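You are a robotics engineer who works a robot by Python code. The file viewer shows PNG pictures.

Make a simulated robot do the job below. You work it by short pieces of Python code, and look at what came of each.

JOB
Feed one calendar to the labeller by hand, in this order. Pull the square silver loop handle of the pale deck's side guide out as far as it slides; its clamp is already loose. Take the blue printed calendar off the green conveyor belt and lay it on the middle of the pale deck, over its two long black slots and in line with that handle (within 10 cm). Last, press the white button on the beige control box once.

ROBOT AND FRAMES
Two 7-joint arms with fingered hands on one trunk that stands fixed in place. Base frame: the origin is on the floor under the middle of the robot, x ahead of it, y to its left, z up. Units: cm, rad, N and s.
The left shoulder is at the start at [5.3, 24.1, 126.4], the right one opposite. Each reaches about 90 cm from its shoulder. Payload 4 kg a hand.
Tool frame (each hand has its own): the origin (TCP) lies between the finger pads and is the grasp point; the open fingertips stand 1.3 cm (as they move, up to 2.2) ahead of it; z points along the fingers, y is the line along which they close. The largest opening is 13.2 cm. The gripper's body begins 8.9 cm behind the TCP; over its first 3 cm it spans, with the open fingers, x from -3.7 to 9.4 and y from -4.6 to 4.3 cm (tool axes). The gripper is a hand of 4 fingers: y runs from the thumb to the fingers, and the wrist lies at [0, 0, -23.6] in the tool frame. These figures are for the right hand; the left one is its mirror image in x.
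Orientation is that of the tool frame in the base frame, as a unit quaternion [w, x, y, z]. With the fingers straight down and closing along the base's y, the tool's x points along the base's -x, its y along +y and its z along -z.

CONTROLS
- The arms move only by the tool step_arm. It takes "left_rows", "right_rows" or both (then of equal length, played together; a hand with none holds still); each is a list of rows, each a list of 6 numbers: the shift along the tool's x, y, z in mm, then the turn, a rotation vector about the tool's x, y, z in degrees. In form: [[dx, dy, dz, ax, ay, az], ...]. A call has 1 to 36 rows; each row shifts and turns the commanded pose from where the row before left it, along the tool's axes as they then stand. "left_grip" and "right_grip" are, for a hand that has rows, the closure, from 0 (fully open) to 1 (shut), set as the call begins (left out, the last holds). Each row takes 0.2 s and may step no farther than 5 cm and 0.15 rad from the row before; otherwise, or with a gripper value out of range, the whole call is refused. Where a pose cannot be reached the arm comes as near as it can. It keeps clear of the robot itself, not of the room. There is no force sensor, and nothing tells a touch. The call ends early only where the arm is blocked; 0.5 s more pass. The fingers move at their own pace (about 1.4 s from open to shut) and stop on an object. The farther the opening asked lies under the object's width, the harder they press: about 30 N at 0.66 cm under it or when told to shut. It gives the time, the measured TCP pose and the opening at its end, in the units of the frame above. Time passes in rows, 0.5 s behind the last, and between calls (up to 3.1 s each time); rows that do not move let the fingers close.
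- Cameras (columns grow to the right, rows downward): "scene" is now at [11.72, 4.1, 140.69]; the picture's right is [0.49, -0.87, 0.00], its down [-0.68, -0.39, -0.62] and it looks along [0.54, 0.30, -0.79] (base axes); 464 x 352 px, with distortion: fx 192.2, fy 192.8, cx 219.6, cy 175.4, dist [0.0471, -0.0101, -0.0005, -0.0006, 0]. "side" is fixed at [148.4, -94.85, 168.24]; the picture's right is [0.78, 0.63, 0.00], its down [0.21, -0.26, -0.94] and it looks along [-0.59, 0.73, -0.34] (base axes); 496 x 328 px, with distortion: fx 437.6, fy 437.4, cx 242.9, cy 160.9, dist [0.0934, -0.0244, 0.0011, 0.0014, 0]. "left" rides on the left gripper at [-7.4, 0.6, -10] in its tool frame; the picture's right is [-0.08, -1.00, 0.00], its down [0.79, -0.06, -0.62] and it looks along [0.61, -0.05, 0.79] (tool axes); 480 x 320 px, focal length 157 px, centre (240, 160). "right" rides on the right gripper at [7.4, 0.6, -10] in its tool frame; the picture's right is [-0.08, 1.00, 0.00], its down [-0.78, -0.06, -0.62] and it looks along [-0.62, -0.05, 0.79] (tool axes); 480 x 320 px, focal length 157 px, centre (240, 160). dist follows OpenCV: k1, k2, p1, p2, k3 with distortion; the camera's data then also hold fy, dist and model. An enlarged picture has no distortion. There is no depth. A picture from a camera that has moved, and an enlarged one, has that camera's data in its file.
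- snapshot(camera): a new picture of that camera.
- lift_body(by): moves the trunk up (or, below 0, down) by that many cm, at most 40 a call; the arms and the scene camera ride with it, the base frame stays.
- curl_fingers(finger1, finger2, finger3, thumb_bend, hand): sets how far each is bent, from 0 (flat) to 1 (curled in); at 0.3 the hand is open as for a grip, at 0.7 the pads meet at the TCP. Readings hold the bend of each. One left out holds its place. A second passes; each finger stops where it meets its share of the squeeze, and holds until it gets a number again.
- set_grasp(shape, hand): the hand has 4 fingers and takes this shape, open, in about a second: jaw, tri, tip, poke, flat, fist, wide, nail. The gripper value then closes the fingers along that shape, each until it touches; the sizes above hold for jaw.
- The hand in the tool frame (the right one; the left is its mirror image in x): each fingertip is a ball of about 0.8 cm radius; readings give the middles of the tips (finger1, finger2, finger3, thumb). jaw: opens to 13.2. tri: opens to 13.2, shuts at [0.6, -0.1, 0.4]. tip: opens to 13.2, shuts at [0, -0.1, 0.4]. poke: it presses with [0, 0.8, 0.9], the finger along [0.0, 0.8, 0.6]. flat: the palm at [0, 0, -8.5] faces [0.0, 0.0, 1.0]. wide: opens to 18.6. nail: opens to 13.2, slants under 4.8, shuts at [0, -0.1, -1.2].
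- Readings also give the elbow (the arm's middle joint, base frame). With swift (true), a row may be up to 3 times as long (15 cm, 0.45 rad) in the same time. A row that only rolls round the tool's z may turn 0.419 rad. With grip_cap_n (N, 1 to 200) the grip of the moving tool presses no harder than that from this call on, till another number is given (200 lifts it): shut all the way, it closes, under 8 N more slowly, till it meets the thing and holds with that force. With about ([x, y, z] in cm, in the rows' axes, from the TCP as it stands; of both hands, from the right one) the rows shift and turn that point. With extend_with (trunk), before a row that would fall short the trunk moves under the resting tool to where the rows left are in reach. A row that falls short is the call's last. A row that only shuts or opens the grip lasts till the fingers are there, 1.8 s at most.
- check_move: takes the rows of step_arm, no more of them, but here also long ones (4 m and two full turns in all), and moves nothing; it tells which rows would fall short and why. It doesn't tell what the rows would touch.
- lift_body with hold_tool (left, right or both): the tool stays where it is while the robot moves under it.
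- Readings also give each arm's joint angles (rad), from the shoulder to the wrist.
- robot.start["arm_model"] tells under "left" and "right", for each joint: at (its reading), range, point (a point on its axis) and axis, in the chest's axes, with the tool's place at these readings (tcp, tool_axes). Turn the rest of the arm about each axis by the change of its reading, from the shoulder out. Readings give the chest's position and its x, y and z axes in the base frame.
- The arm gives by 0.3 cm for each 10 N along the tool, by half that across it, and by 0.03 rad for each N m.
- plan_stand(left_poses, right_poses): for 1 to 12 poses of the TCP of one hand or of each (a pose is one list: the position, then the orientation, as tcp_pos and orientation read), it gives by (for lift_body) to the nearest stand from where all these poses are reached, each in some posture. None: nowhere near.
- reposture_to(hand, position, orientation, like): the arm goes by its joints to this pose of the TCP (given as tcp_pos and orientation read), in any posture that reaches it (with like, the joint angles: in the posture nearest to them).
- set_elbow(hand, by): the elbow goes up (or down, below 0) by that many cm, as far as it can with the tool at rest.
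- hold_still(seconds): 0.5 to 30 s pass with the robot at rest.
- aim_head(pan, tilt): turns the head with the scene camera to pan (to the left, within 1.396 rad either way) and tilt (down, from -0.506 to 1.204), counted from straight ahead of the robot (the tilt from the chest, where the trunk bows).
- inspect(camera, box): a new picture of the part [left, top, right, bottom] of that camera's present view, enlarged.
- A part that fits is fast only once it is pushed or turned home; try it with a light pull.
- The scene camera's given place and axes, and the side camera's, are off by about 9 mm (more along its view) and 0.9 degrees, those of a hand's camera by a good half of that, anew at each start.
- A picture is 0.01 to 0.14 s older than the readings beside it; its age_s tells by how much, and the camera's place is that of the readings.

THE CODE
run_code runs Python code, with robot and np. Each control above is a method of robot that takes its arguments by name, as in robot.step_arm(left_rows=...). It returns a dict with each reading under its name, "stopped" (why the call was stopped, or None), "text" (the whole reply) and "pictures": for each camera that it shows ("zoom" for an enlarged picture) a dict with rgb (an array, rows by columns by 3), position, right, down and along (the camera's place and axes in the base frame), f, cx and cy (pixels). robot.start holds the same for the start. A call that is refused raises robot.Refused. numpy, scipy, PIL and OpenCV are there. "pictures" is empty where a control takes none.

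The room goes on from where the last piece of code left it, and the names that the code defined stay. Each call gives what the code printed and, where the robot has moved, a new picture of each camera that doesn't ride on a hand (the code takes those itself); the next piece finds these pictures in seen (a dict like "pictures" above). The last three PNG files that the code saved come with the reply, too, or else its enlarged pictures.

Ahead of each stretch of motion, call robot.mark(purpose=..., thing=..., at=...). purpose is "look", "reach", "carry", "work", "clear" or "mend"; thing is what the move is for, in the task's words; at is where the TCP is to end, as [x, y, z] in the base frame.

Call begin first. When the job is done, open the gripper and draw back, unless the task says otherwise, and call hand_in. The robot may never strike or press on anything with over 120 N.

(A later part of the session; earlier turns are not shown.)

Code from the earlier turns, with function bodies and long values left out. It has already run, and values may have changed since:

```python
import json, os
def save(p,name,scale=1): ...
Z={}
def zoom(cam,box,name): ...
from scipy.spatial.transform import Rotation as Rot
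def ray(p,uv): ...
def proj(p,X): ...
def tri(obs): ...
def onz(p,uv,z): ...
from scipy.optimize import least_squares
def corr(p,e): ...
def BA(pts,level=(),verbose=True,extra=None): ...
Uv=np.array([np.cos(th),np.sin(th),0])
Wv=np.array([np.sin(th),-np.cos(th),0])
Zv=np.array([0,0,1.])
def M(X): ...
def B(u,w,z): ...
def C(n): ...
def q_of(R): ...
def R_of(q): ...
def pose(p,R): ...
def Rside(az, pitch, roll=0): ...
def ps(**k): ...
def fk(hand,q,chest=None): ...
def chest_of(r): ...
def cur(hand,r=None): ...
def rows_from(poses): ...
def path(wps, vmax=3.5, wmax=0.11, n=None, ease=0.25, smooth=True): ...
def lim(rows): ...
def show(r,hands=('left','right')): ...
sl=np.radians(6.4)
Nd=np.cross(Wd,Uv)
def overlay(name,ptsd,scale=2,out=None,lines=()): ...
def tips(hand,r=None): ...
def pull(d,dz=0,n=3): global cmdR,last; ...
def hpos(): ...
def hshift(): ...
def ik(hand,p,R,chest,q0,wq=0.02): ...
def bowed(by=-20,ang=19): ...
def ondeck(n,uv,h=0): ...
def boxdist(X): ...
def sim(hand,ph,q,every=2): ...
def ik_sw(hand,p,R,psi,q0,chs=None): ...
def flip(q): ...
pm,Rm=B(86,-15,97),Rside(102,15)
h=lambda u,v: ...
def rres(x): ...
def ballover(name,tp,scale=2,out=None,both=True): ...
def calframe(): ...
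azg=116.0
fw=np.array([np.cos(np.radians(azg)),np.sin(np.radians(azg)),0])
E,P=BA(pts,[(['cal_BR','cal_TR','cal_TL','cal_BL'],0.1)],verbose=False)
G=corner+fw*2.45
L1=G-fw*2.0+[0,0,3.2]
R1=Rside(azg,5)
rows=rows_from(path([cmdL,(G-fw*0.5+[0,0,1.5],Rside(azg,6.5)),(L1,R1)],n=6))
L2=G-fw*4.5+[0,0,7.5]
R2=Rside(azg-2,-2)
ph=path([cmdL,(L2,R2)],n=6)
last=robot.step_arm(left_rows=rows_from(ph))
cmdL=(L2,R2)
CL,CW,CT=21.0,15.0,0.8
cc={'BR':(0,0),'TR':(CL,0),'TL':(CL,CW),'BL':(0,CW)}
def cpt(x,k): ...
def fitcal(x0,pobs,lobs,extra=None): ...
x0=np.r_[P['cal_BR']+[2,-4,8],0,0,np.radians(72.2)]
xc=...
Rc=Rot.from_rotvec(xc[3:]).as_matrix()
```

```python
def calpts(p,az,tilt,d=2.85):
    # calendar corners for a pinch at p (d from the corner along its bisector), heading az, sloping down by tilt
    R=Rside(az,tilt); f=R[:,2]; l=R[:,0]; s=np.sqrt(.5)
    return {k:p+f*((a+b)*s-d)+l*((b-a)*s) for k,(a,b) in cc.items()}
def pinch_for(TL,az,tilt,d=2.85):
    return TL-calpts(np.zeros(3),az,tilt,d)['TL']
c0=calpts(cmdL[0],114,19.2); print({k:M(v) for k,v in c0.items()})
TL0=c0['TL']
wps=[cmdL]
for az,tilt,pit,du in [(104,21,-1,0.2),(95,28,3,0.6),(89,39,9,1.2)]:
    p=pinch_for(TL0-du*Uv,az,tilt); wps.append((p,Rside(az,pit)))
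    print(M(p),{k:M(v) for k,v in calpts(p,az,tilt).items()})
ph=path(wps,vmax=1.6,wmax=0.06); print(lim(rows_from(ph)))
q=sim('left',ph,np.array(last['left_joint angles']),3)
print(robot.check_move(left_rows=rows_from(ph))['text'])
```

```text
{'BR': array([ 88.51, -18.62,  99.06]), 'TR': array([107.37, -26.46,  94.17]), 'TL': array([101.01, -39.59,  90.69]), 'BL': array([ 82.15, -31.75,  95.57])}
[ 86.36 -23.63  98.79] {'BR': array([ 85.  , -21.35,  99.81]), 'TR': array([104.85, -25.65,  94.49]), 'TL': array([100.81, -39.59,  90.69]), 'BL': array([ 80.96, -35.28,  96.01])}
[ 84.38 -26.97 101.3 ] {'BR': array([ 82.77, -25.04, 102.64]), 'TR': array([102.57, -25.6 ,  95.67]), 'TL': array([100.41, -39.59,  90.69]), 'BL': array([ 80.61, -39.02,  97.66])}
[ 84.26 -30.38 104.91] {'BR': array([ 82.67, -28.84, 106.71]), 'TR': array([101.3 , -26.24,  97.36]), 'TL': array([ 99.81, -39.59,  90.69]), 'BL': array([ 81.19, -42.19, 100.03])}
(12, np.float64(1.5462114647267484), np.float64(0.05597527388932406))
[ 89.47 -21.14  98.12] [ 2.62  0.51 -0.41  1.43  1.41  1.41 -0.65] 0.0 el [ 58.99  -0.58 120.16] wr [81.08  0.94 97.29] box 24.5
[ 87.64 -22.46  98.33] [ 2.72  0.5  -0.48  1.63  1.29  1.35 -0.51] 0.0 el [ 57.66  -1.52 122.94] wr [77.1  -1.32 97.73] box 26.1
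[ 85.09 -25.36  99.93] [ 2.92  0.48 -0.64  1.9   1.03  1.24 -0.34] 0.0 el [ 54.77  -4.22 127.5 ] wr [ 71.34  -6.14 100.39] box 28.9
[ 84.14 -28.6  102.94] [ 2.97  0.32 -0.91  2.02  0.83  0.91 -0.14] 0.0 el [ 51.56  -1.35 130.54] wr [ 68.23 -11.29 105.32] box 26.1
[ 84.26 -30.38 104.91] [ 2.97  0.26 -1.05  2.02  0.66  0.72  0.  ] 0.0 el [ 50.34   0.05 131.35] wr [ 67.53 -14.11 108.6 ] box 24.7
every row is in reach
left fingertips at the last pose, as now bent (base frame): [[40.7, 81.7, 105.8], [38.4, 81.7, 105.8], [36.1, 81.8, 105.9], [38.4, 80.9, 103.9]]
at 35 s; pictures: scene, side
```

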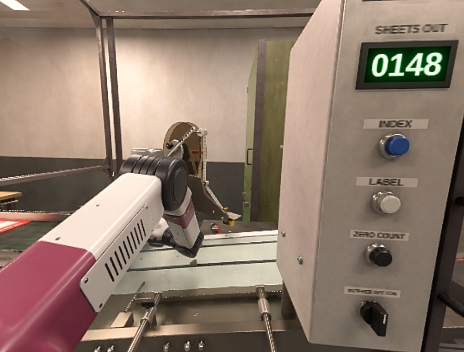

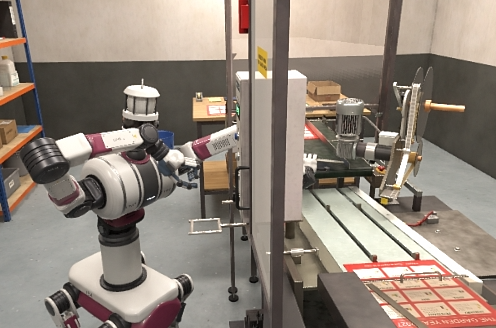

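```python
last=robot.step_arm(left_rows=rows_from(ph)); cmdL=wps[-1]
show(last,['left'])
zoom('left',[165,70,315,190],'l_8z'); save(Z['l_8z'],'l_8z.png',2)
Z['l_8']=robot.snapshot(camera='left')['pictures']['left']; save(Z['l_8'],'l_8.png',2)
zoom('side',[285,125,375,190],'d_8z'); save(Z['d_8z'],'d_8z.png',2)
```

```text
t 38.3 stopped None
left tcp [38.4, 81.02, 104.91] M [ 84.34 -30.43 104.91] q [0.004, 0.008, 0.761, 0.648] open 0.6 
  joints [2.941, 0.236, -1.073, 2.023, 0.637, 0.684, 0.051] elbow [36.42, 34.81, 130.77] 
  tips [[-2.3, 0.87, 0.64], [-0.01, 0.99, 0.59], [2.3, 0.93, 0.65], [-0.04, -1.01, 0.23]] [0.69, 0.69, 0.68, 0.68]
chest [14.19, -0.12, 106.26] [[0.9041, -0.0001, -0.4272], [0.0, 1.0, -0.0002], [0.4272, 0.0002, 0.9041]] [-7.5, 27.6]
l_8z (320, 480, 3) 417.7 240.0 240.0
d_8z (324, 496, 3) 2184.7 -183.6 179.1
at 38 s; pictures: scene, side, l_8z.png, l_8.png, d_8z.png
```

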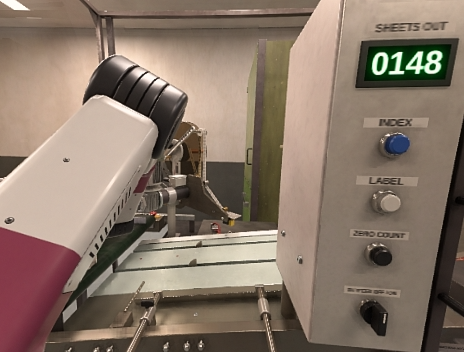

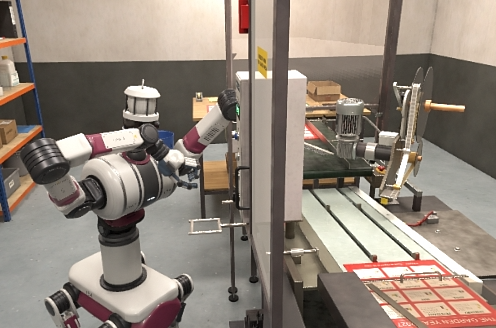

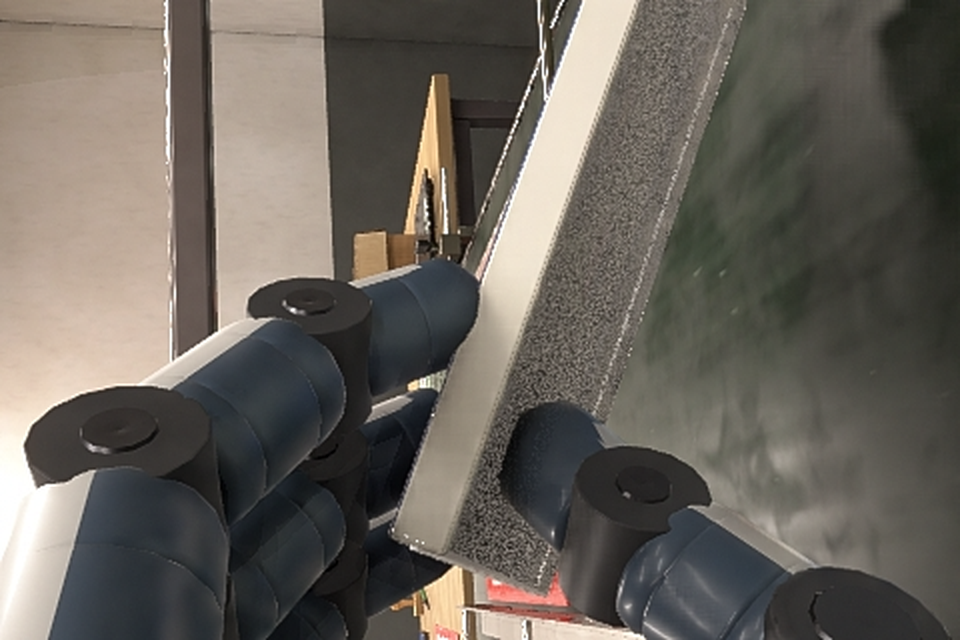

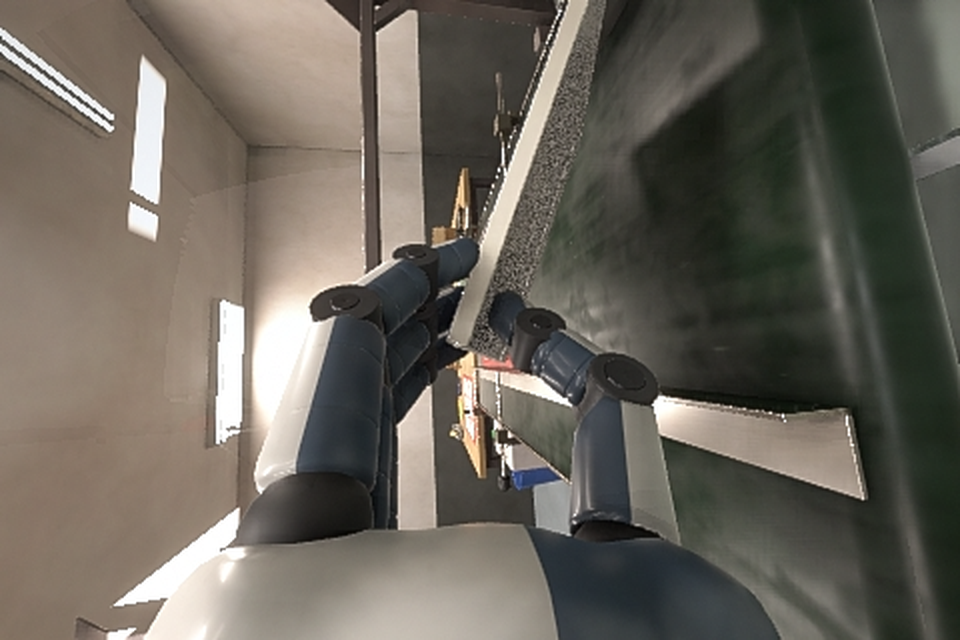

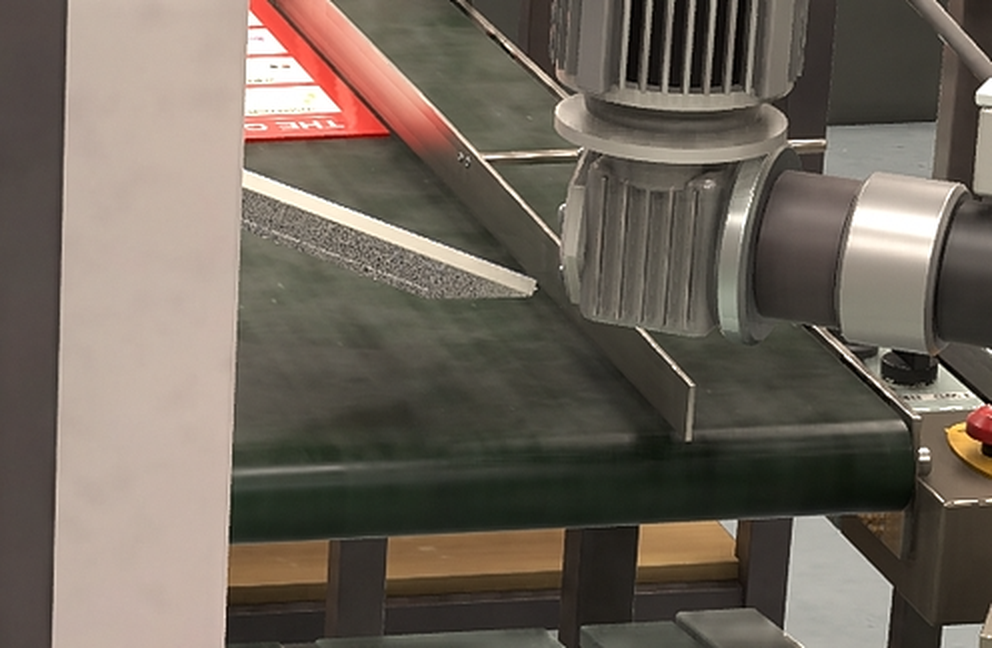

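```python
x0=np.r_[B(82.5,-28.7,106.7),Rot.from_matrix(Rside(89,30)@Rside(114,19.2).T@Rc).as_rotvec()]
xc=fitcal(x0,[('l_8z','BR',h(391,534)),('l_8z','BRb',h(447,561)),('l_8z','BLb',h(548,595)),('d_8z','TR',h(537,280)),('d_8z','TRb',h(531,296)),('d_8z','TLb',h(428,298))],
 [('l_8z','BR','TR',h(585,0)),('l_8z','BRb','TRb',h(640,0)),('l_8z','BLb','TLb',h(747,0)),('l_8z','BLb','TLb',h(612,410)),('d_8z','BR','TR',h(245,171))])
Rc=Rot.from_rotvec(xc[3:]).as_matrix()
for k,t in tips('left').items(): print(k,Rc.T@(t-xc[:3]))
pT,RT=cur('left')
inhand={k:RT.T@(cpt(xc,k)-pT) for k in list(cc)+[k+'b' for k in cc]}
print(inhand)
```

```text
res [ 0.21  1.35 -0.2  -1.33  0.2   0.23 -0.03  0.34  0.08  0.23  0.26  0.34  0.32 -0.22 -0.11  0.44 -0.28]
BR [ 82.98 -28.75 106.39]
TR [102.36 -27.32  98.44]
TL [101.39 -41.46  93.52]
BL [ 82.01 -42.89 101.47]
tilt 30.060423641457774 az long 40.56643824829475
t0 [3.48 0.54 0.88]
t1 [1.83 2.13 0.92]
t2 [0.28 3.84 0.82]
t3 [ 2.15  2.33 -1.08]
{'BR': array([-0.25,  1.12, -2.35]), 'TR': array([-14.83,  -4.61,  11.64]), 'TL': array([-4.04, -8.06, 21.47]), 'BL': array([10.54, -2.32,  7.48]), 'BRb': array([-0.23,  0.37, -2.63]), 'TRb': array([-14.81,  -5.36,  11.35]), 'TLb': array([-4.02, -8.8 , 21.19]), 'BLb': array([10.56, -3.07,  7.2 ])}
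at 38 s; pictures: none, as the robot has not moved
```

```python
def tool_pt(n,uv,x,pose_):
    o,d=ray(C(n),uv); p,R=pose_; o=R.T@(o-p); d=R.T@d; return o+d*(x-o[0])/d[0]
print('closed distal',tool_pt('l_8z',h(645,484),-1.15,cur('left')),'mid',tool_pt('l_8',h(625,376),-1.35,cur('left')))
print('open distal',tool_pt('l_2',h(670,331),-1.15,(pm,Rm)),'mid',tool_pt('l_2',h(675,394),-1.35,(pm,Rm)))
D0=P['reddot2']
def hdeck(X): return (X-D0)@Nd
def Dk(u,w,hh):
    X=B(u,w,0); X[2]=D0[2]-((X-D0)[:2]@Nd[:2])/Nd[2]; return X+hh*Nd
Tdeck=Rot.from_rotvec(np.cross(Zv,Nd)/np.linalg.norm(np.cross(Zv,Nd))*sl).as_matrix()
def Rdeck(az,pit): return Tdeck@Rside(az,pit)
print(M(Dk(99.4,21.7,0)),hdeck(P['reddot']),hdeck(P['farscrew']))
OBS={'gear':([103.3,-32,95.5],[116,-15,130]),'peel':([109,-5,89.5],[120,18,112]),'box':([50.7,24.7,98],[70.3,41,147]),'dog':([91,-1.5,78],[107.5,2,84.3]),'belt':([60,-100,84],[125,-26.2,89.9]),'rail':([75.5,-100,89],[79.4,-27.6,93.4])}
def calsamples(p,R):
    c={k:p+R@v for k,v in inhand.items()}; out=[]
    for a,b in [('BRb','TRb'),('TRb','TLb'),('TLb','BLb'),('BLb','BRb'),('TR','TL'),('TL','BL')]:
        out+=[c[a]*(1-s)+c[b]*s for s in np.linspace(0,1,8)]
    return np.array(out)
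def clear(p,R):
    S=np.array([M(x) for x in calsamples(p,R)]); o={}
    for k,(lo,hi) in OBS.items(): o[k]=round(float(np.linalg.norm(np.maximum(0,np.maximum(np.array(lo)-S,S-np.array(hi))),axis=1).min()),1)
    o['deck']=round(float(min(hdeck(x) for x in calsamples(p,R))),1); o['cam']=round(boxdist(p+R@[-8.5,0.6,-11]),1)
    return o
hov=(Dk(89.5,10.8,15.2),Rdeck(7,12))
wps=[cmdL,(B(82,-19,105),Rside(73,9)),(B(81.5,-4,103.5),Rside(45,9)),(B(85.5,6,100.8),Rside(21,8.5,2)),hov]
ph=path(wps,vmax=2.6,wmax=0.085); rows=rows_from(ph); print(lim(rows))
for p,R in ph[::2]+[ph[-1]]: print(M(p),clear(p,R))
q=sim('left',ph,np.array(last['left_joint angles']),3)
print(robot.check_move(left_rows=rows)['text'])
```

```text
closed distal [-1.15 -2.21 -1.98] mid [-1.35 -4.2  -4.55]
open distal [-1.15 -6.93 -1.97] mid [-1.35 -5.45 -5.06]
[99.4 21.7 84.2] -0.1968006011327899 0.6908683840583361
(24, np.float64(2.5699102410044894), np.float64(0.08225200534302143))
[ 84.26 -30.38 104.91] {'gear': 1.0, 'peel': 23.1, 'box': 54.5, 'dog': 28.9, 'belt': 3.0, 'rail': 7.7, 'deck': 15.6, 'cam': np.float64(43.2)}
[ 83.96 -29.03 104.95] {'gear': 1.4, 'peel': 21.4, 'box': 53.2, 'dog': 27.2, 'belt': 3.0, 'rail': 7.8, 'deck': 15.5, 'cam': np.float64(41.8)}
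[ 83.32 -26.02 105.02] {'gear': 2.0, 'peel': 17.8, 'box': 50.2, 'dog': 23.6, 'belt': 3.1, 'rail': 7.9, 'deck': 15.1, 'cam': np.float64(38.6)}
[ 82.46 -21.68 105.05] {'gear': 2.3, 'peel': 13.7, 'box': 45.9, 'dog': 18.9, 'belt': 3.1, 'rail': 8.1, 'deck': 14.4, 'cam': np.float64(34.3)}
[ 81.66 -16.65 104.89] {'gear': 2.6, 'peel': 11.7, 'box': 40.3, 'dog': 14.7, 'belt': 5.8, 'rail': 8.4, 'deck': 13.4, 'cam': np.float64(29.6)}
[ 81.19 -11.56 104.49] {'gear': 3.8, 'peel': 10.1, 'box': 34.1, 'dog': 11.6, 'belt': 10.1, 'rail': 9.8, 'deck': 12.0, 'cam': np.float64(25.5)}
[ 81.22  -6.57 103.89] {'gear': 9.1, 'peel': 7.5, 'box': 28.2, 'dog': 8.1, 'belt': 13.0, 'rail': 13.9, 'deck': 10.5, 'cam': np.float64(21.8)}
[ 81.92  -1.84 103.13] {'gear': 12.7, 'peel': 7.4, 'box': 23.4, 'dog': 7.0, 'belt': 17.0, 'rail': 19.4, 'deck': 8.9, 'cam': np.float64(18.8)}
[ 83.3    2.36 102.19] {'gear': 13.8, 'peel': 7.1, 'box': 20.0, 'dog': 9.1, 'belt': 21.5, 'rail': 25.3, 'deck': 7.2, 'cam': np.float64(16.6)}
[ 85.24   5.68 100.97] {'gear': 15.5, 'peel': 6.7, 'box': 18.5, 'dog': 10.3, 'belt': 25.7, 'rail': 30.9, 'deck': 5.3, 'cam': np.float64(15.4)}
[87.27  7.65 99.62] {'gear': 17.7, 'peel': 7.2, 'box': 18.1, 'dog': 10.3, 'belt': 28.7, 'rail': 34.4, 'deck': 3.7, 'cam': np.float64(15.6)}
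[88.8   8.68 98.57] {'gear': 19.6, 'peel': 7.2, 'box': 18.2, 'dog': 9.8, 'belt': 30.7, 'rail': 36.1, 'deck': 2.6, 'cam': np.float64(16.3)}
[89.5   9.11 98.09] {'gear': 20.5, 'peel': 7.1, 'box': 18.3, 'dog': 9.4, 'belt': 31.6, 'rail': 36.6, 'deck': 2.2, 'cam': np.float64(16.7)}
[89.5   9.11 98.09] {'gear': 20.5, 'peel': 7.1, 'box': 18.3, 'dog': 9.4, 'belt': 31.6, 'rail': 36.6, 'deck': 2.2, 'cam': np.float64(16.7)}
[ 84.26 -30.38 104.91] [ 2.93  0.24 -1.07  2.02  0.64  0.69  0.05] 0.0 el [ 50.61   1.16 130.83] wr [ 67.53 -14.11 108.6 ] box 23.5
[ 83.68 -27.7  104.99] [ 2.97  0.2  -1.04  2.09  0.57  0.74  0.09] 0.0 el [ 49.28   1.63 131.81] wr [ 65.9  -12.58 108.68] box 23.1
[ 82.46 -21.68 105.05] [ 2.97  0.09 -1.    2.22  0.41  0.79  0.24] 0.0 el [ 46.89   4.86 132.48] wr [ 62.64  -9.34 108.75] box 20.2
[ 81.38 -14.1  104.72] [ 2.97 -0.02 -0.95  2.35  0.2   0.89  0.41] 0.0 el [ 44.48   7.76 132.73] wr [ 59.33  -6.43 108.41] box 18.0
[ 81.22  -6.57 103.89] [ 2.97 -0.06 -0.88  2.39  0.02  1.02  0.49] 0.0 el [ 43.6    8.86 132.66] wr [ 57.97  -4.46 107.58] box 17.4
[ 82.53   0.35 102.69] [ 2.95 -0.02 -0.82  2.34 -0.15  1.13  0.5 ] 0.0 el [ 44.94   8.46 132.08] wr [ 59.44  -3.21 106.26] box 17.2
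[ 85.24   5.68 100.97] [ 2.88  0.08 -0.79  2.2  -0.36  1.21  0.51] 0.0 el [ 48.35   7.24 130.28] wr [ 63.67  -3.34 104.46] box 17.6
[88.12  8.25 99.04] [ 2.82  0.22 -0.78  2.01 -0.58  1.26  0.6 ] 0.0 el [ 52.17   4.48 128.09] wr [ 68.68  -4.74 102.48] box 20.2
[89.5   9.11 98.09] [ 2.78  0.28 -0.76  1.91 -0.67  1.28  0.66] 0.0 el [ 53.94   3.19 126.64] wr [ 71.23  -5.52 101.38] box 21.5
every row is in reach
left fingertips at the last pose, as now bent (base frame): [[70.9, 54.5, 99.1], [70.6, 56.8, 99.0], [70.4, 59.1, 98.8], [70.0, 56.5, 97.1]]
at 38 s; pictures: scene, side
```

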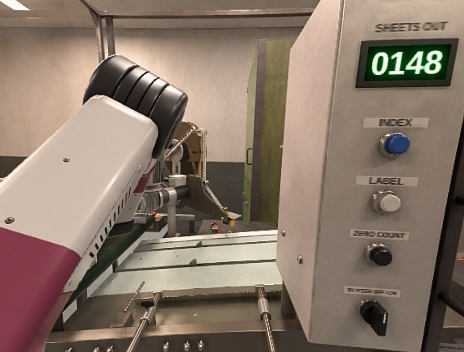

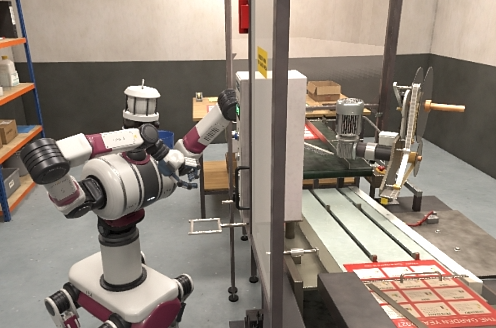

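```python
hov=(Dk(91.5,13,14.8),Rdeck(4,12))
wps=[cmdL,(B(81.8,-19,105),Rside(73,9)),(B(81.5,-4,103.5),Rside(45,9)),(B(86,6.5,100.9),Rside(20,8.5,2)),hov]
ph=path(wps,vmax=2.6,wmax=0.085); rows=rows_from(ph); print(lim(rows))
cl=[clear(p,R) for p,R in ph]; print({k:min(c[k] for c in cl) for k in cl[0]})
robot.mark(purpose='carry',thing='blue printed calendar',at=[float(a) for a in Dk(94,13.5,3.2)])
last=robot.step_arm(left_rows=rows); cmdL=hov
show(last,['left'])
zoom('left',[165,70,315,190],'l_9z'); 
Z['l_9']=robot.snapshot(camera='left')['pictures']['left']
sl_lines=[(Dk(u,-5,0),Dk(u,45,0)) for u in (91.4,93.3,105.5,107.4)]
overlay('l_9',{},lines=[(Dk(u,15,0),Dk(u,45,0)) for u in (91.4,93.3,105.5,107.4)])
zoom('side',[285,160,425,260],'d_9z'); pT,RT=cur('left')
overlay('d_9z',{k:pT+RT@v for k,v in inhand.items() if len(k)==2},lines=sl_lines)
zoom('scene',[170,200,290,290],'s_9z'); overlay('s_9z',{k:pT+RT@v for k,v in inhand.items() if len(k)==2},lines=sl_lines)
for n in ['l_9z','d_9z','s_9z']: os.remove(n+'.png')
```

```text
(24, np.float64(2.6641573096380147), np.float64(0.08480417211115182))
{'gear': 1.0, 'peel': 5.4, 'box': 18.4, 'dog': 7.1, 'belt': 3.0, 'rail': 7.7, 'deck': 1.8, 'cam': np.float64(15.0)}
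t 43.5 stopped None
left tcp [72.86, 56.43, 98.13] M [91.46 11.3  98.13] q [0.471, 0.495, 0.569, 0.458] open 0.47 
  joints [2.583, 0.145, -0.89, 1.796, -0.583, 1.382, 0.895] elbow [45.31, 31.51, 122.08] 
  tips [[-2.29, 0.85, 0.5], [-0.05, 0.76, 0.54], [2.32, 0.82, 0.51], [0.02, -1.22, 0.23]] [0.7, 0.7, 0.7, 0.68]
chest [14.2, -0.13, 106.31] [[0.9047, 0.0, -0.4261], [0.0, 1.0, -0.0001], [0.4261, 0.0001, 0.9047]] [-7.5, 27.6]
l_9z (320, 480, 3) 417.7 240.0 240.0
d_9z (324, 496, 3) 1426.8 -112.3 3.1
s_9z (354, 464, 3) 747.1 191.9 -89.3
at 44 s; pictures: scene, side, l_9_o.png, d_9z_o.png, s_9z_o.png
```

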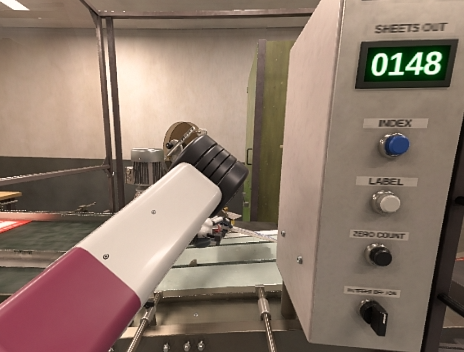

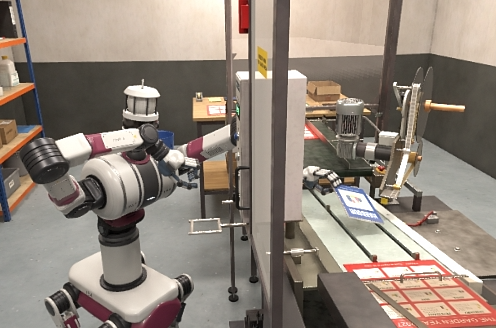

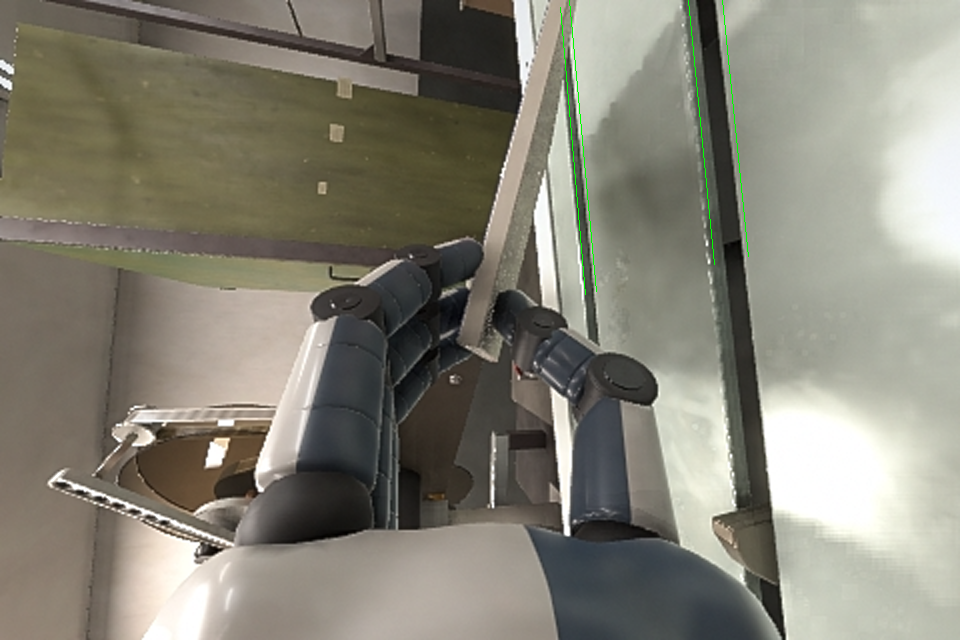

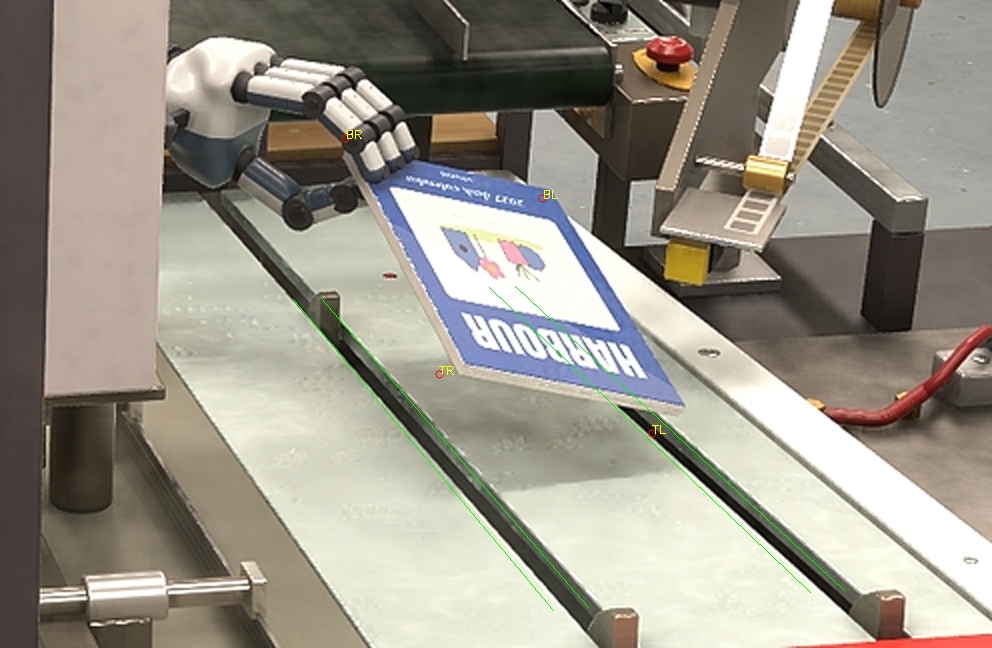

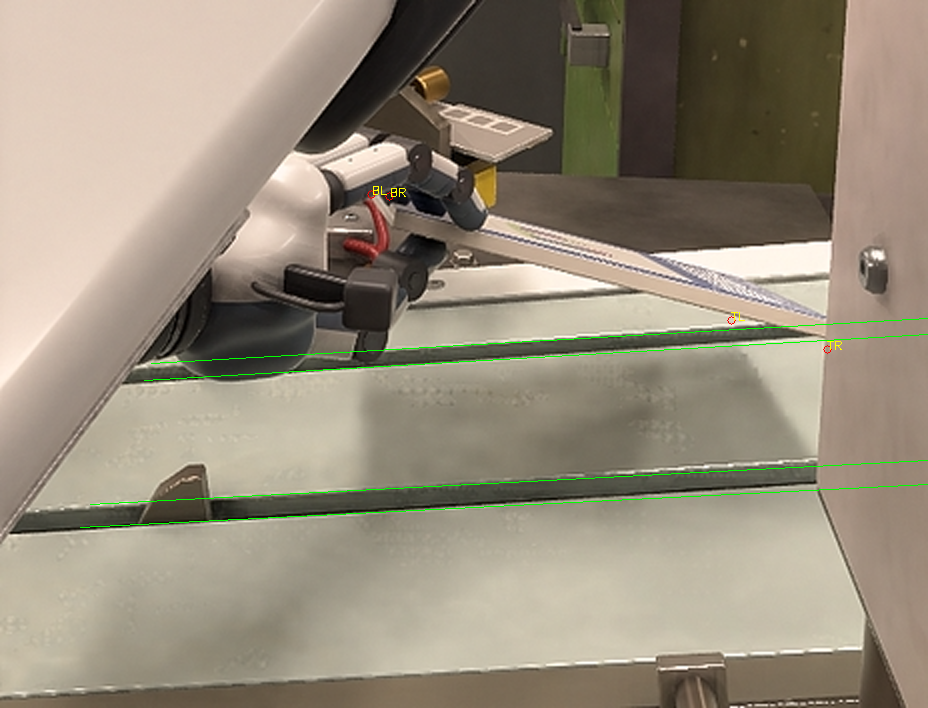

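```python
save(Z['l_9z'],'l_9z.png',2)
# slot edges: 0 near slot outer, 1 near slot inner, 2 far slot inner, 3 far slot outer
eo=[('l_9',0,h(716,0)),('l_9',0,h(742,240)),('l_9',0,h(770,500)),('l_9',1,h(684,0)),('l_9',1,h(708,250)),('l_9',1,h(735,500)),('l_9',2,h(590,250)),('l_9',3,h(579,250)),
('s_9z',0,h(20,533)),('s_9z',0,h(420,511)),('s_9z',0,h(810,482)),('s_9z',1,h(20,511)),('s_9z',1,h(420,487)),('s_9z',1,h(810,458)),('s_9z',2,h(400,366)),('s_9z',2,h(780,340)),('s_9z',3,h(400,350)),('s_9z',3,h(740,327)),
('d_9z',0,h(200,200)),('d_9z',0,h(400,427)),('d_9z',0,h(570,617)),('d_9z',1,h(225,200)),('d_9z',1,h(420,420)),('d_9z',1,h(595,605)),('d_9z',2,h(700,478)),('d_9z',2,h(830,600)),('d_9z',3,h(720,468)),('d_9z',3,h(855,592)),
('l_2z',0,h(640,411)),('l_2z',0,h(955,317)),('l_2z',1,h(638,372)),('l_2z',1,h(955,243))]
def dres(x):
    uc,half,wd,z0,slp,yaw=x; r=[]
    for n,i,uv in eo:
        u=uc+[-half-wd/2,-half+wd/2,half-wd/2,half+wd/2][i]
        a=B(u,21.7,z0); dd=B(yaw,1,np.tan(slp))
        o,d=ray(C(n),uv); nn=np.cross(a-o,dd); nn/=np.linalg.norm(nn)
        r.append(d@nn*np.linalg.norm(a-o))
    return np.array(r)
s=least_squares(dres,[99.4,7,1.9,84.2,sl,0],loss='soft_l1',f_scale=0.15); print(s.x,np.degrees(s.x[4:]),s.fun); deck=s.x
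```

```text
[99.55  7.06  1.9  84.28  0.12  0.01] [6.82 0.52] [-0.01 -0.09 -0.17  0.05 -0.15 -0.18 -0.05 -0.09 -0.04  0.08 -0.13 -0.02  0.03 -0.17  0.07  0.06  0.07  0.1   0.13  0.14  0.02  0.12  0.37  0.08 -0.18  0.01
 -0.09  0.13  0.03  0.05 -0.05 -0.03]
at 44 s; pictures: l_9z.png
```

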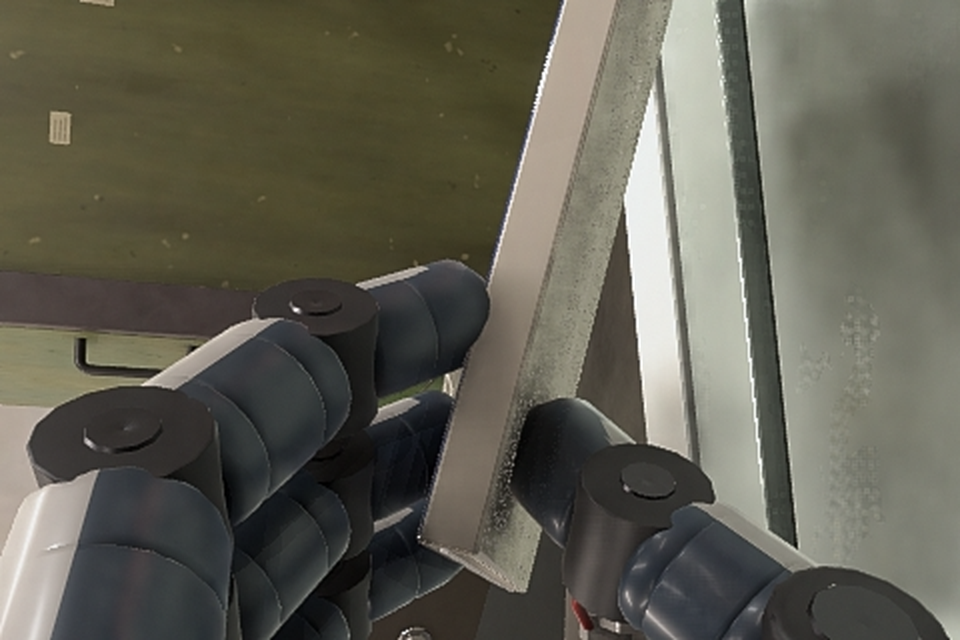

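```python
x0=np.r_[pT+RT@inhand['BR'],Rot.from_matrix(RT@Rside(89,9).T@Rc).as_rotvec()]
xc=fitcal(x0,[('l_9z','BR',h(418,538)),('l_9z','BRb',h(474,556)),('l_9z','BLb',h(526,592)),('d_9z','TR',h(467,364)),('d_9z','TRb',h(462,376)),('d_9z','TL',h(686,405)),('d_9z','TLb',h(680,416)),('d_9z','BL',h(549,185))],
 [('l_9z','BR','TR',h(561,0)),('l_9z','BRb','TRb',h(616,0)),('l_9z','BLb','TLb',h(672,0)),('l_9z','BLb','TLb',h(577,395)),('s_9z','BRb','TRb',h(825,338))])
Rc=Rot.from_rotvec(xc[3:]).as_matrix()
for k,t in tips('left').items(): print(k,Rc.T@(t-xc[:3]))
inhand={k:RT.T@(cpt(xc,k)-pT) for k in list(cc)+[k+'b' for k in cc]}
print(inhand, 'heights',{k:round(hdeck(cpt(xc,k)),1) for k in inhand if k.endswith('b')})
Lh=RT.T@Rc[:,0]; Nh=RT.T@Rc[:,2]; print('long in hand',Lh,'normal',Nh,'rel yaw',np.degrees(np.arctan2(-Lh[0],np.hypot(Lh[1],Lh[2]))))
print('TCP in cal frame',Rc.T@(pT-xc[:3]))
```

```text
res [ 0.08  0.56 -0.17 -0.82 -0.16  0.86 -0.3   0.04 -0.59 -0.26 -0.14  0.57 -0.28  0.4   0.49  1.59 -0.46  0.04  0.01  0.73  0.71]
BR [89.98 10.11 98.95]
TR [90.99 30.5  93.99]
TL [105.13  28.66  89.33]
BL [104.12   8.28  94.28]
tilt 22.980811404059324 az long -42.36664135366324
t0 [3.16 0.02 0.97]
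t1 [1.68 1.7  0.86]
t2 [0.04 3.41 0.87]
t3 [ 1.8   1.87 -1.14]
{'BR': array([-0.14,  0.54, -1.99]), 'TR': array([-14.41,  -3.61,  12.85]), 'TL': array([-3.41, -6.04, 22.75]), 'BL': array([10.86, -1.89,  7.91]), 'BRb': array([-0.13, -0.23, -2.19]), 'TRb': array([-14.4 ,  -4.38,  12.64]), 'TLb': array([-3.4 , -6.82, 22.55]), 'BLb': array([10.87, -2.67,  7.71])} heights {'BRb': np.float64(15.2), 'TRb': np.float64(8.0), 'TLb': np.float64(3.6), 'BLb': np.float64(10.8)}
long in hand [-0.68 -0.2   0.71] normal [-0.02  0.97  0.26] rel yaw 42.80787325188403
TCP in cal frame [ 1.41  1.5  -0.02]
at 44 s; pictures: none, as the robot has not moved
```

```python
sl=deck[4]; D0=B(deck[0],21.7,deck[3])
Wd=B(deck[5],1,np.tan(sl)); Wd/=np.linalg.norm(Wd); Ud=B(1,-deck[5],0); Ud-=Wd*(Ud@Wd); Ud/=np.linalg.norm(Ud); Nd=np.cross(Wd,Ud)
Tdeck=np.c_[Wd,Ud,Nd]@np.c_[Wv,Uv,Zv].T
def DD(u,w,hh): return D0+u*Ud+w*Wd+hh*Nd      # deck frame, origin at the target
def toD(X): d=np.array(X)-D0; return np.array([d@Ud,d@Wd,d@Nd])
azp=-45.2+43.5
hd=Rdeck(azp,0)[:,2]
Pl=DD(-7.5+1.6,-10.5+1.5,3.1)+0.4*hd; Rp=Rdeck(azp,32)
wps=[cmdL,(DD(-6.2,-8.3,11.0),Rdeck(0.5,13.5)),(Pl+Nd*3.7+0.1*hd,Rdeck(azp,22)),(Pl,Rp)]
ph=path(wps,vmax=1.4,wmax=0.05); rows=rows_from(ph); print(lim(rows))
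for p,R in ph[::2]+[ph[-1]]:
    c=clear(p,R); print(toD(p),'peel',c['peel'],'TL if rigid',toD(p+R@inhand['TLb']),'knuckles',[round(toD(p+R@np.array([0,y,z]))[2]-r,1) for y,z,r in [(-1.2,.25,.9),(-2.25,-1.95,.9),(-4.2,-4.55,1.15),(-4.6,-9.5,0)]])
q=sim('left',ph,np.array(last['left_joint angles']),5)
robot.mark(purpose='carry',thing='blue printed calendar',at=[float(a) for a in Pl])
last=robot.step_arm(left_rows=rows); cmdL=(Pl,Rp)
show(last,['left']); print(toD(cur('left')[0]),toD(Pl))
zoom('left',[165,70,315,190],'l_10z'); save(Z['l_10z'],'l_10z.png',2)
zoom('side',[295,170,415,250],'d_10z'); save(Z['d_10z'],'d_10z.png',2)
zoom('scene',[185,215,290,290],'s_10z'); save(Z['s_10z'],'s_10z.png',2)
```

```text
(12, np.float64(1.4296181021608456), np.float64(0.04998266134763824))
[-7.96 -8.73 14.8 ] peel 4.4 TL if rigid [5.29 7.37 3.31] knuckles [np.float64(12.7), np.float64(12.1), np.float64(10.5), np.float64(12.3)]
[-7.36 -8.54 13.7 ] peel 3.9 TL if rigid [5.57 7.72 2.09] knuckles [np.float64(11.6), np.float64(11.0), np.float64(9.4), np.float64(11.3)]
[-6.3 -8.3 11.3] peel 3.1 TL if rigid [ 5.96  8.29 -0.56] knuckles [np.float64(9.2), np.float64(8.7), np.float64(7.1), np.float64(9.0)]
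[-5.7  -8.46  8.52] peel 3.5 TL if rigid [ 5.35  7.65 -5.08] knuckles [np.float64(6.4), np.float64(6.1), np.float64(4.8), np.float64(7.2)]
[-5.53 -8.7   5.95] peel 6.2 TL if rigid [ 4.27  6.57 -9.46] knuckles [np.float64(3.9), np.float64(3.8), np.float64(2.8), np.float64(5.6)]
[-5.57 -8.73  3.97] peel 8.8 TL if rigid [  3.17   5.43 -13.04] knuckles [np.float64(1.9), np.float64(2.1), np.float64(1.4), np.float64(4.6)]
[-5.62 -8.71  3.1 ] peel 9.9 TL if rigid [  2.59   4.88 -14.63] knuckles [np.float64(1.0), np.float64(1.3), np.float64(0.8), np.float64(4.2)]
[-5.62 -8.71  3.1 ] peel 9.9 TL if rigid [  2.59   4.88 -14.63] knuckles [np.float64(1.0), np.float64(1.3), np.float64(0.8), np.float64(4.2)]
[91.5  11.35 97.94] [ 2.58  0.15 -0.89  1.79 -0.58  1.38  0.89] 0.0 el [ 54.29   9.46 122.05] wr [ 74.    -4.21 101.13] box 15.2
[93.54 12.3  93.14] [ 2.46  0.22 -0.85  1.63 -0.62  1.37  0.92] 0.0 el [ 56.75   8.75 118.15] wr [77.25 -4.25 97.56] box 15.9
[93.89 12.61 87.19] [ 2.37  0.21 -0.89  1.52 -0.8   1.24  1.06] 0.0 el [ 57.3    9.65 115.52] wr [79.57 -3.46 96.94] box 15.1
[93.84 12.74 86.32] [ 2.36  0.2  -0.9   1.5  -0.83  1.22  1.09] 0.0 el [ 57.25   9.94 115.21] wr [79.9  -3.06 97.03] box 14.8
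t 46.4 stopped None
left tcp [75.37, 57.14, 86.57] M [93.74 12.56 86.57] q [0.41, 0.585, 0.607, 0.348] open 0.48 
  joints [2.347, 0.208, -0.892, 1.504, -0.794, 1.237, 1.073] elbow [47.54, 33.54, 115.15] 
  tips [[-2.29, 0.63, 0.31], [0.03, 0.61, 0.33], [2.34, 0.56, 0.35], [0.0, -1.62, 0.48]] [0.71, 0.71, 0.71, 0.68]
chest [13.74, -0.02, 106.55] [[0.9086, 0.0001, -0.4177], [0.0, 1.0, 0.0002], [0.4177, -0.0002, 0.9086]] [-7.5, 27.6]
[-5.72 -8.85  3.36] [-5.62 -8.71  3.1 ]
l_10z (320, 480, 3) 417.7 240.0 240.0
d_10z (324, 496, 3) 1781.6 -202.6 -36.4
s_10z (354, 464, 3) 854.5 153.1 -160.2
at 46 s; pictures: scene, side, l_10z.png, d_10z.png, s_10z.png
```

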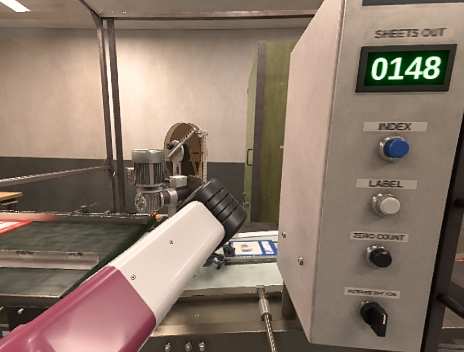

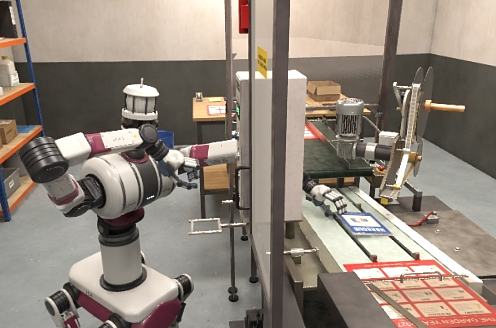

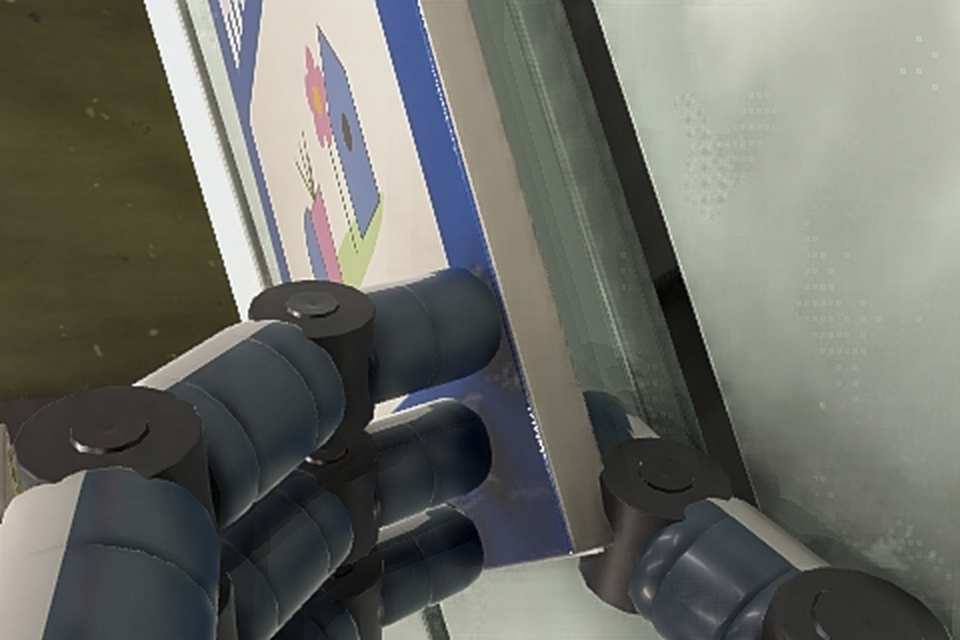

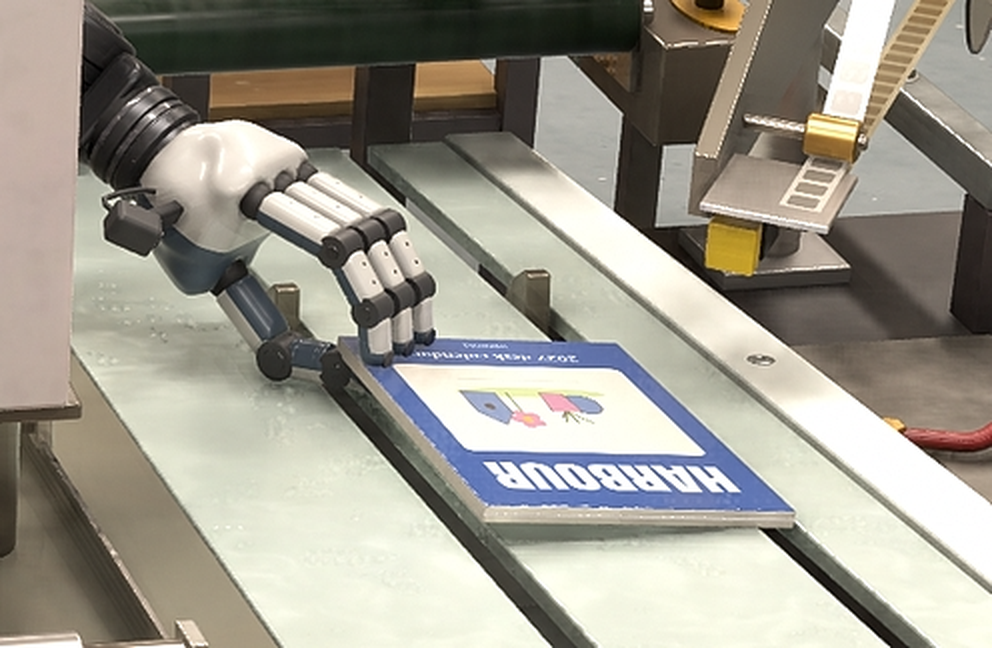

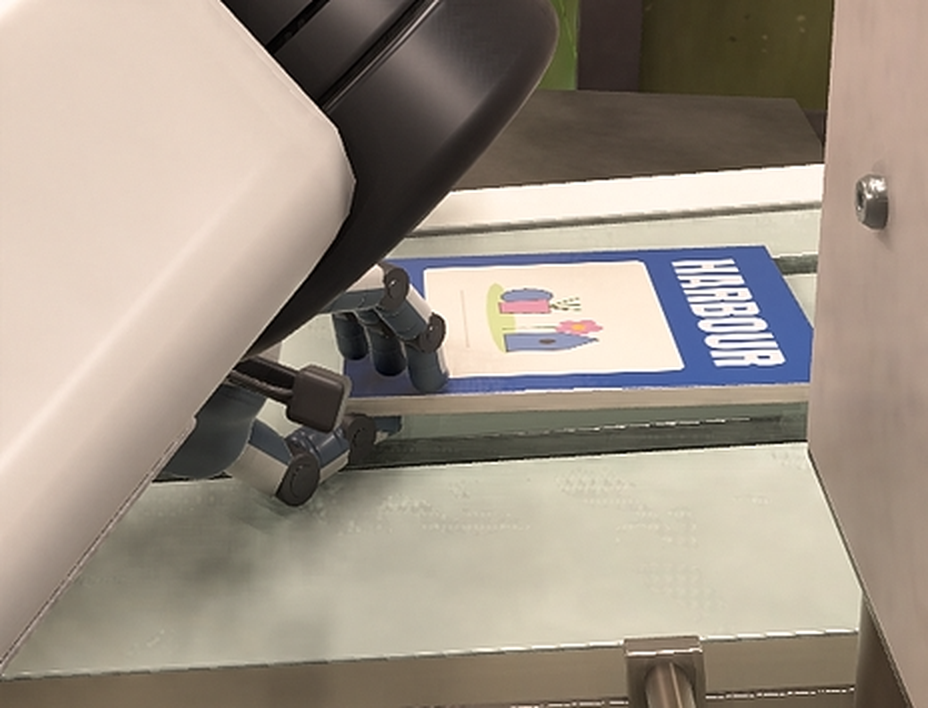

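```python
x0=np.r_[DD(-7.3,-10.3,3.5),0,0,np.radians(-45)]
xc=fitcal(x0,[('l_10z','BR',h(571,554)),('d_10z','BR',h(340,337)),('d_10z','TR',h(486,508)),('d_10z','TRb',h(485,522)),('d_10z','TL',h(794,513)),('d_10z','TLb',h(793,527)),('d_10z','BL',h(616,343)),('s_10z','TL',h(765,246))],
 [('l_10z','BR','TR',h(420,0)),('l_10z','BRb','TRb',h(466,0)),('s_10z','BR','TR',h(805,383)),('s_10z','BR','TR',h(360,397)),('s_10z','BL','TL',h(420,262))])
for k in ['BRb','TRb','TLb','BLb']: print(k,toD(cpt(xc,k)))
print('centre',toD(np.mean([cpt(xc,k) for k in cc],axis=0)))
Rc=Rot.from_rotvec(xc[3:]).as_matrix()
for k,t in tips('left').items(): print(k,Rc.T@(t-xc[:3]),toD(t))
```

```text
res [ 0.61 -0.39  0.36 -0.62 -0.24 -0.63 -0.52 -0.28  0.13  0.48 -0.21  0.8   0.69  0.42 -0.8   0.43  0.19 -0.94  1.17  2.2   1.46]
BR [92.09 10.83 86.36]
TR [92.31 31.77 87.92]
TL [107.22  31.74  86.26]
BL [107.   10.8  84.7]
tilt 7.655001722921306 az long -44.600282853108425
BRb [ -7.45 -10.65   2.57]
TRb [-7.42 10.33  1.63]
TLb [ 7.48 10.24 -0.02]
BLb [  7.46 -10.74   0.91]
centre [ 0.1  -0.17  2.07]
t0 [3.74 0.32 0.62] [-6.97 -6.85  3.77]
t1 [2.15 2.   0.69] [-5.29 -8.45  3.73]
t2 [0.55 3.68 0.73] [ -3.63 -10.05   3.65]
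t3 [ 1.56  1.52 -1.41] [-6.01 -9.13  1.72]
at 46 s; pictures: none, as the robot has not moved
```

```python
T0=Pl+Rp@np.array([0,-1.62,0.48])+0.25*Nd
poses=[cmdL]
for i in range(1,8):
    t=0.2*i+0.08; y=max(-7.6,-1.62-4.6*t); s_=min(1,i/7)
    R=Rdeck(azp,32+16*s_); T=T0-0.8*s_*hd
    poses.append((T-R@np.array([0,y,0.42]),R))
for back,up in [(1.5,0),(2.4,0.05),(3.4,0.3),(4.4,0.9),(5.1,1.7),(5.5,2.3)]:
    R=Rdeck(azp,48); T=T0-back*hd+up*Nd
    poses.append((T-R@np.array([0,-7.6,0.42]),R))
rows=rows_from(poses); print(lim(rows))
for p,R in poses[::2]: print(toD(p),'fingers',M(p+R@[2.3,7.5,0.5]))
q=sim('left',poses,np.array(last['left_joint angles']),6)
print(robot.check_move(left_rows=rows)['text'])
robot.mark(purpose='clear',thing='blue printed calendar',at=[float(a) for a in poses[-1][0]])
last=robot.step_arm(left_rows=rows,left_grip=0.0); cmdL=poses[-1]
show(last,['left'])
Z['l_11']=robot.snapshot(camera='left')['pictures']['left']; save(Z['l_11'],'l_11.png',2)
zoom('side',[295,170,415,250],'d_11z'); save(Z['d_11z'],'d_11z.png',2)
zoom('scene',[185,215,290,290],'s_11z'); save(Z['s_11z'],'s_11z.png',2)
```

```text
(13, np.float64(1.4548557180150774), np.float64(0.03989324004558476))
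[-5.62 -8.71  3.1 ] fingers [98.55 13.57 92.57]
[-4.75 -7.79  5.05] fingers [99.75 14.62 94.28]
[-3.9  -6.89  6.27] fingers [100.92  15.72  95.24]
[-2.91 -5.85  7.26] fingers [102.2   16.97  95.95]
[-3.27 -6.23  7.12] fingers [101.97  16.78  95.54]
[-4.58 -7.61  7.42] fingers [100.65  15.38  95.68]
[-5.75 -8.84  8.82] fingers [99.46 14.   96.92]
[93.84 12.74 86.32] [ 2.35  0.2  -0.91  1.5  -0.83  1.22  1.1 ] 0.0 el [ 57.21  10.1  115.05] wr [79.9  -3.06 97.03] box 14.6
[96.58 15.06 90.8 ] [ 2.37  0.16 -1.06  1.24 -1.19  1.12  1.56] 0.0 el [ 56.41  10.84 116.12] wr [ 85.09   1.26 106.17] box 13.9
[93.71 11.93 91.99] [ 2.44  0.13 -1.1   1.38 -1.24  1.19  1.5 ] 0.0 el [ 55.32  11.09 118.37] wr [ 82.7   -1.45 108.06] box 13.6
[93.43 11.57 92.55] [ 2.45  0.12 -1.11  1.4  -1.24  1.2   1.5 ] 0.0 el [ 55.14  11.04 118.8 ] wr [ 82.42  -1.81 108.62] box 13.7
every row is in reach
left fingertips at the last pose, as now bent (base frame): [[75.1, 55.3, 93.0], [75.1, 57.6, 92.8], [75.1, 59.9, 92.6], [73.7, 57.5, 91.0]]
t 49.5 stopped None
left tcp [74.4, 57.49, 92.54] M [93.3  11.63 92.54] q [0.312, 0.644, 0.652, 0.25] open 13.18 
  joints [2.457, 0.131, -1.089, 1.396, -1.26, 1.18, 1.497] elbow [46.79, 31.58, 119.03] 
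  tips [[-2.35, 7.37, 0.66], [0.02, 7.42, 0.56], [2.32, 7.33, 0.52], [-0.03, -7.68, 0.29]] [0.3, 0.3, 0.3, 0.3]
chest [13.81, -0.01, 106.52] [[0.9081, 0.0, -0.4188], [0.0, 1.0, 0.0], [0.4188, 0.0, 0.9081]] [-7.5, 27.6]
d_11z (324, 496, 3) 1781.6 -202.6 -36.4
s_11z (354, 464, 3) 854.5 153.1 -160.2
at 49 s; pictures: scene, side, l_11.png, d_11z.png, s_11z.png
```

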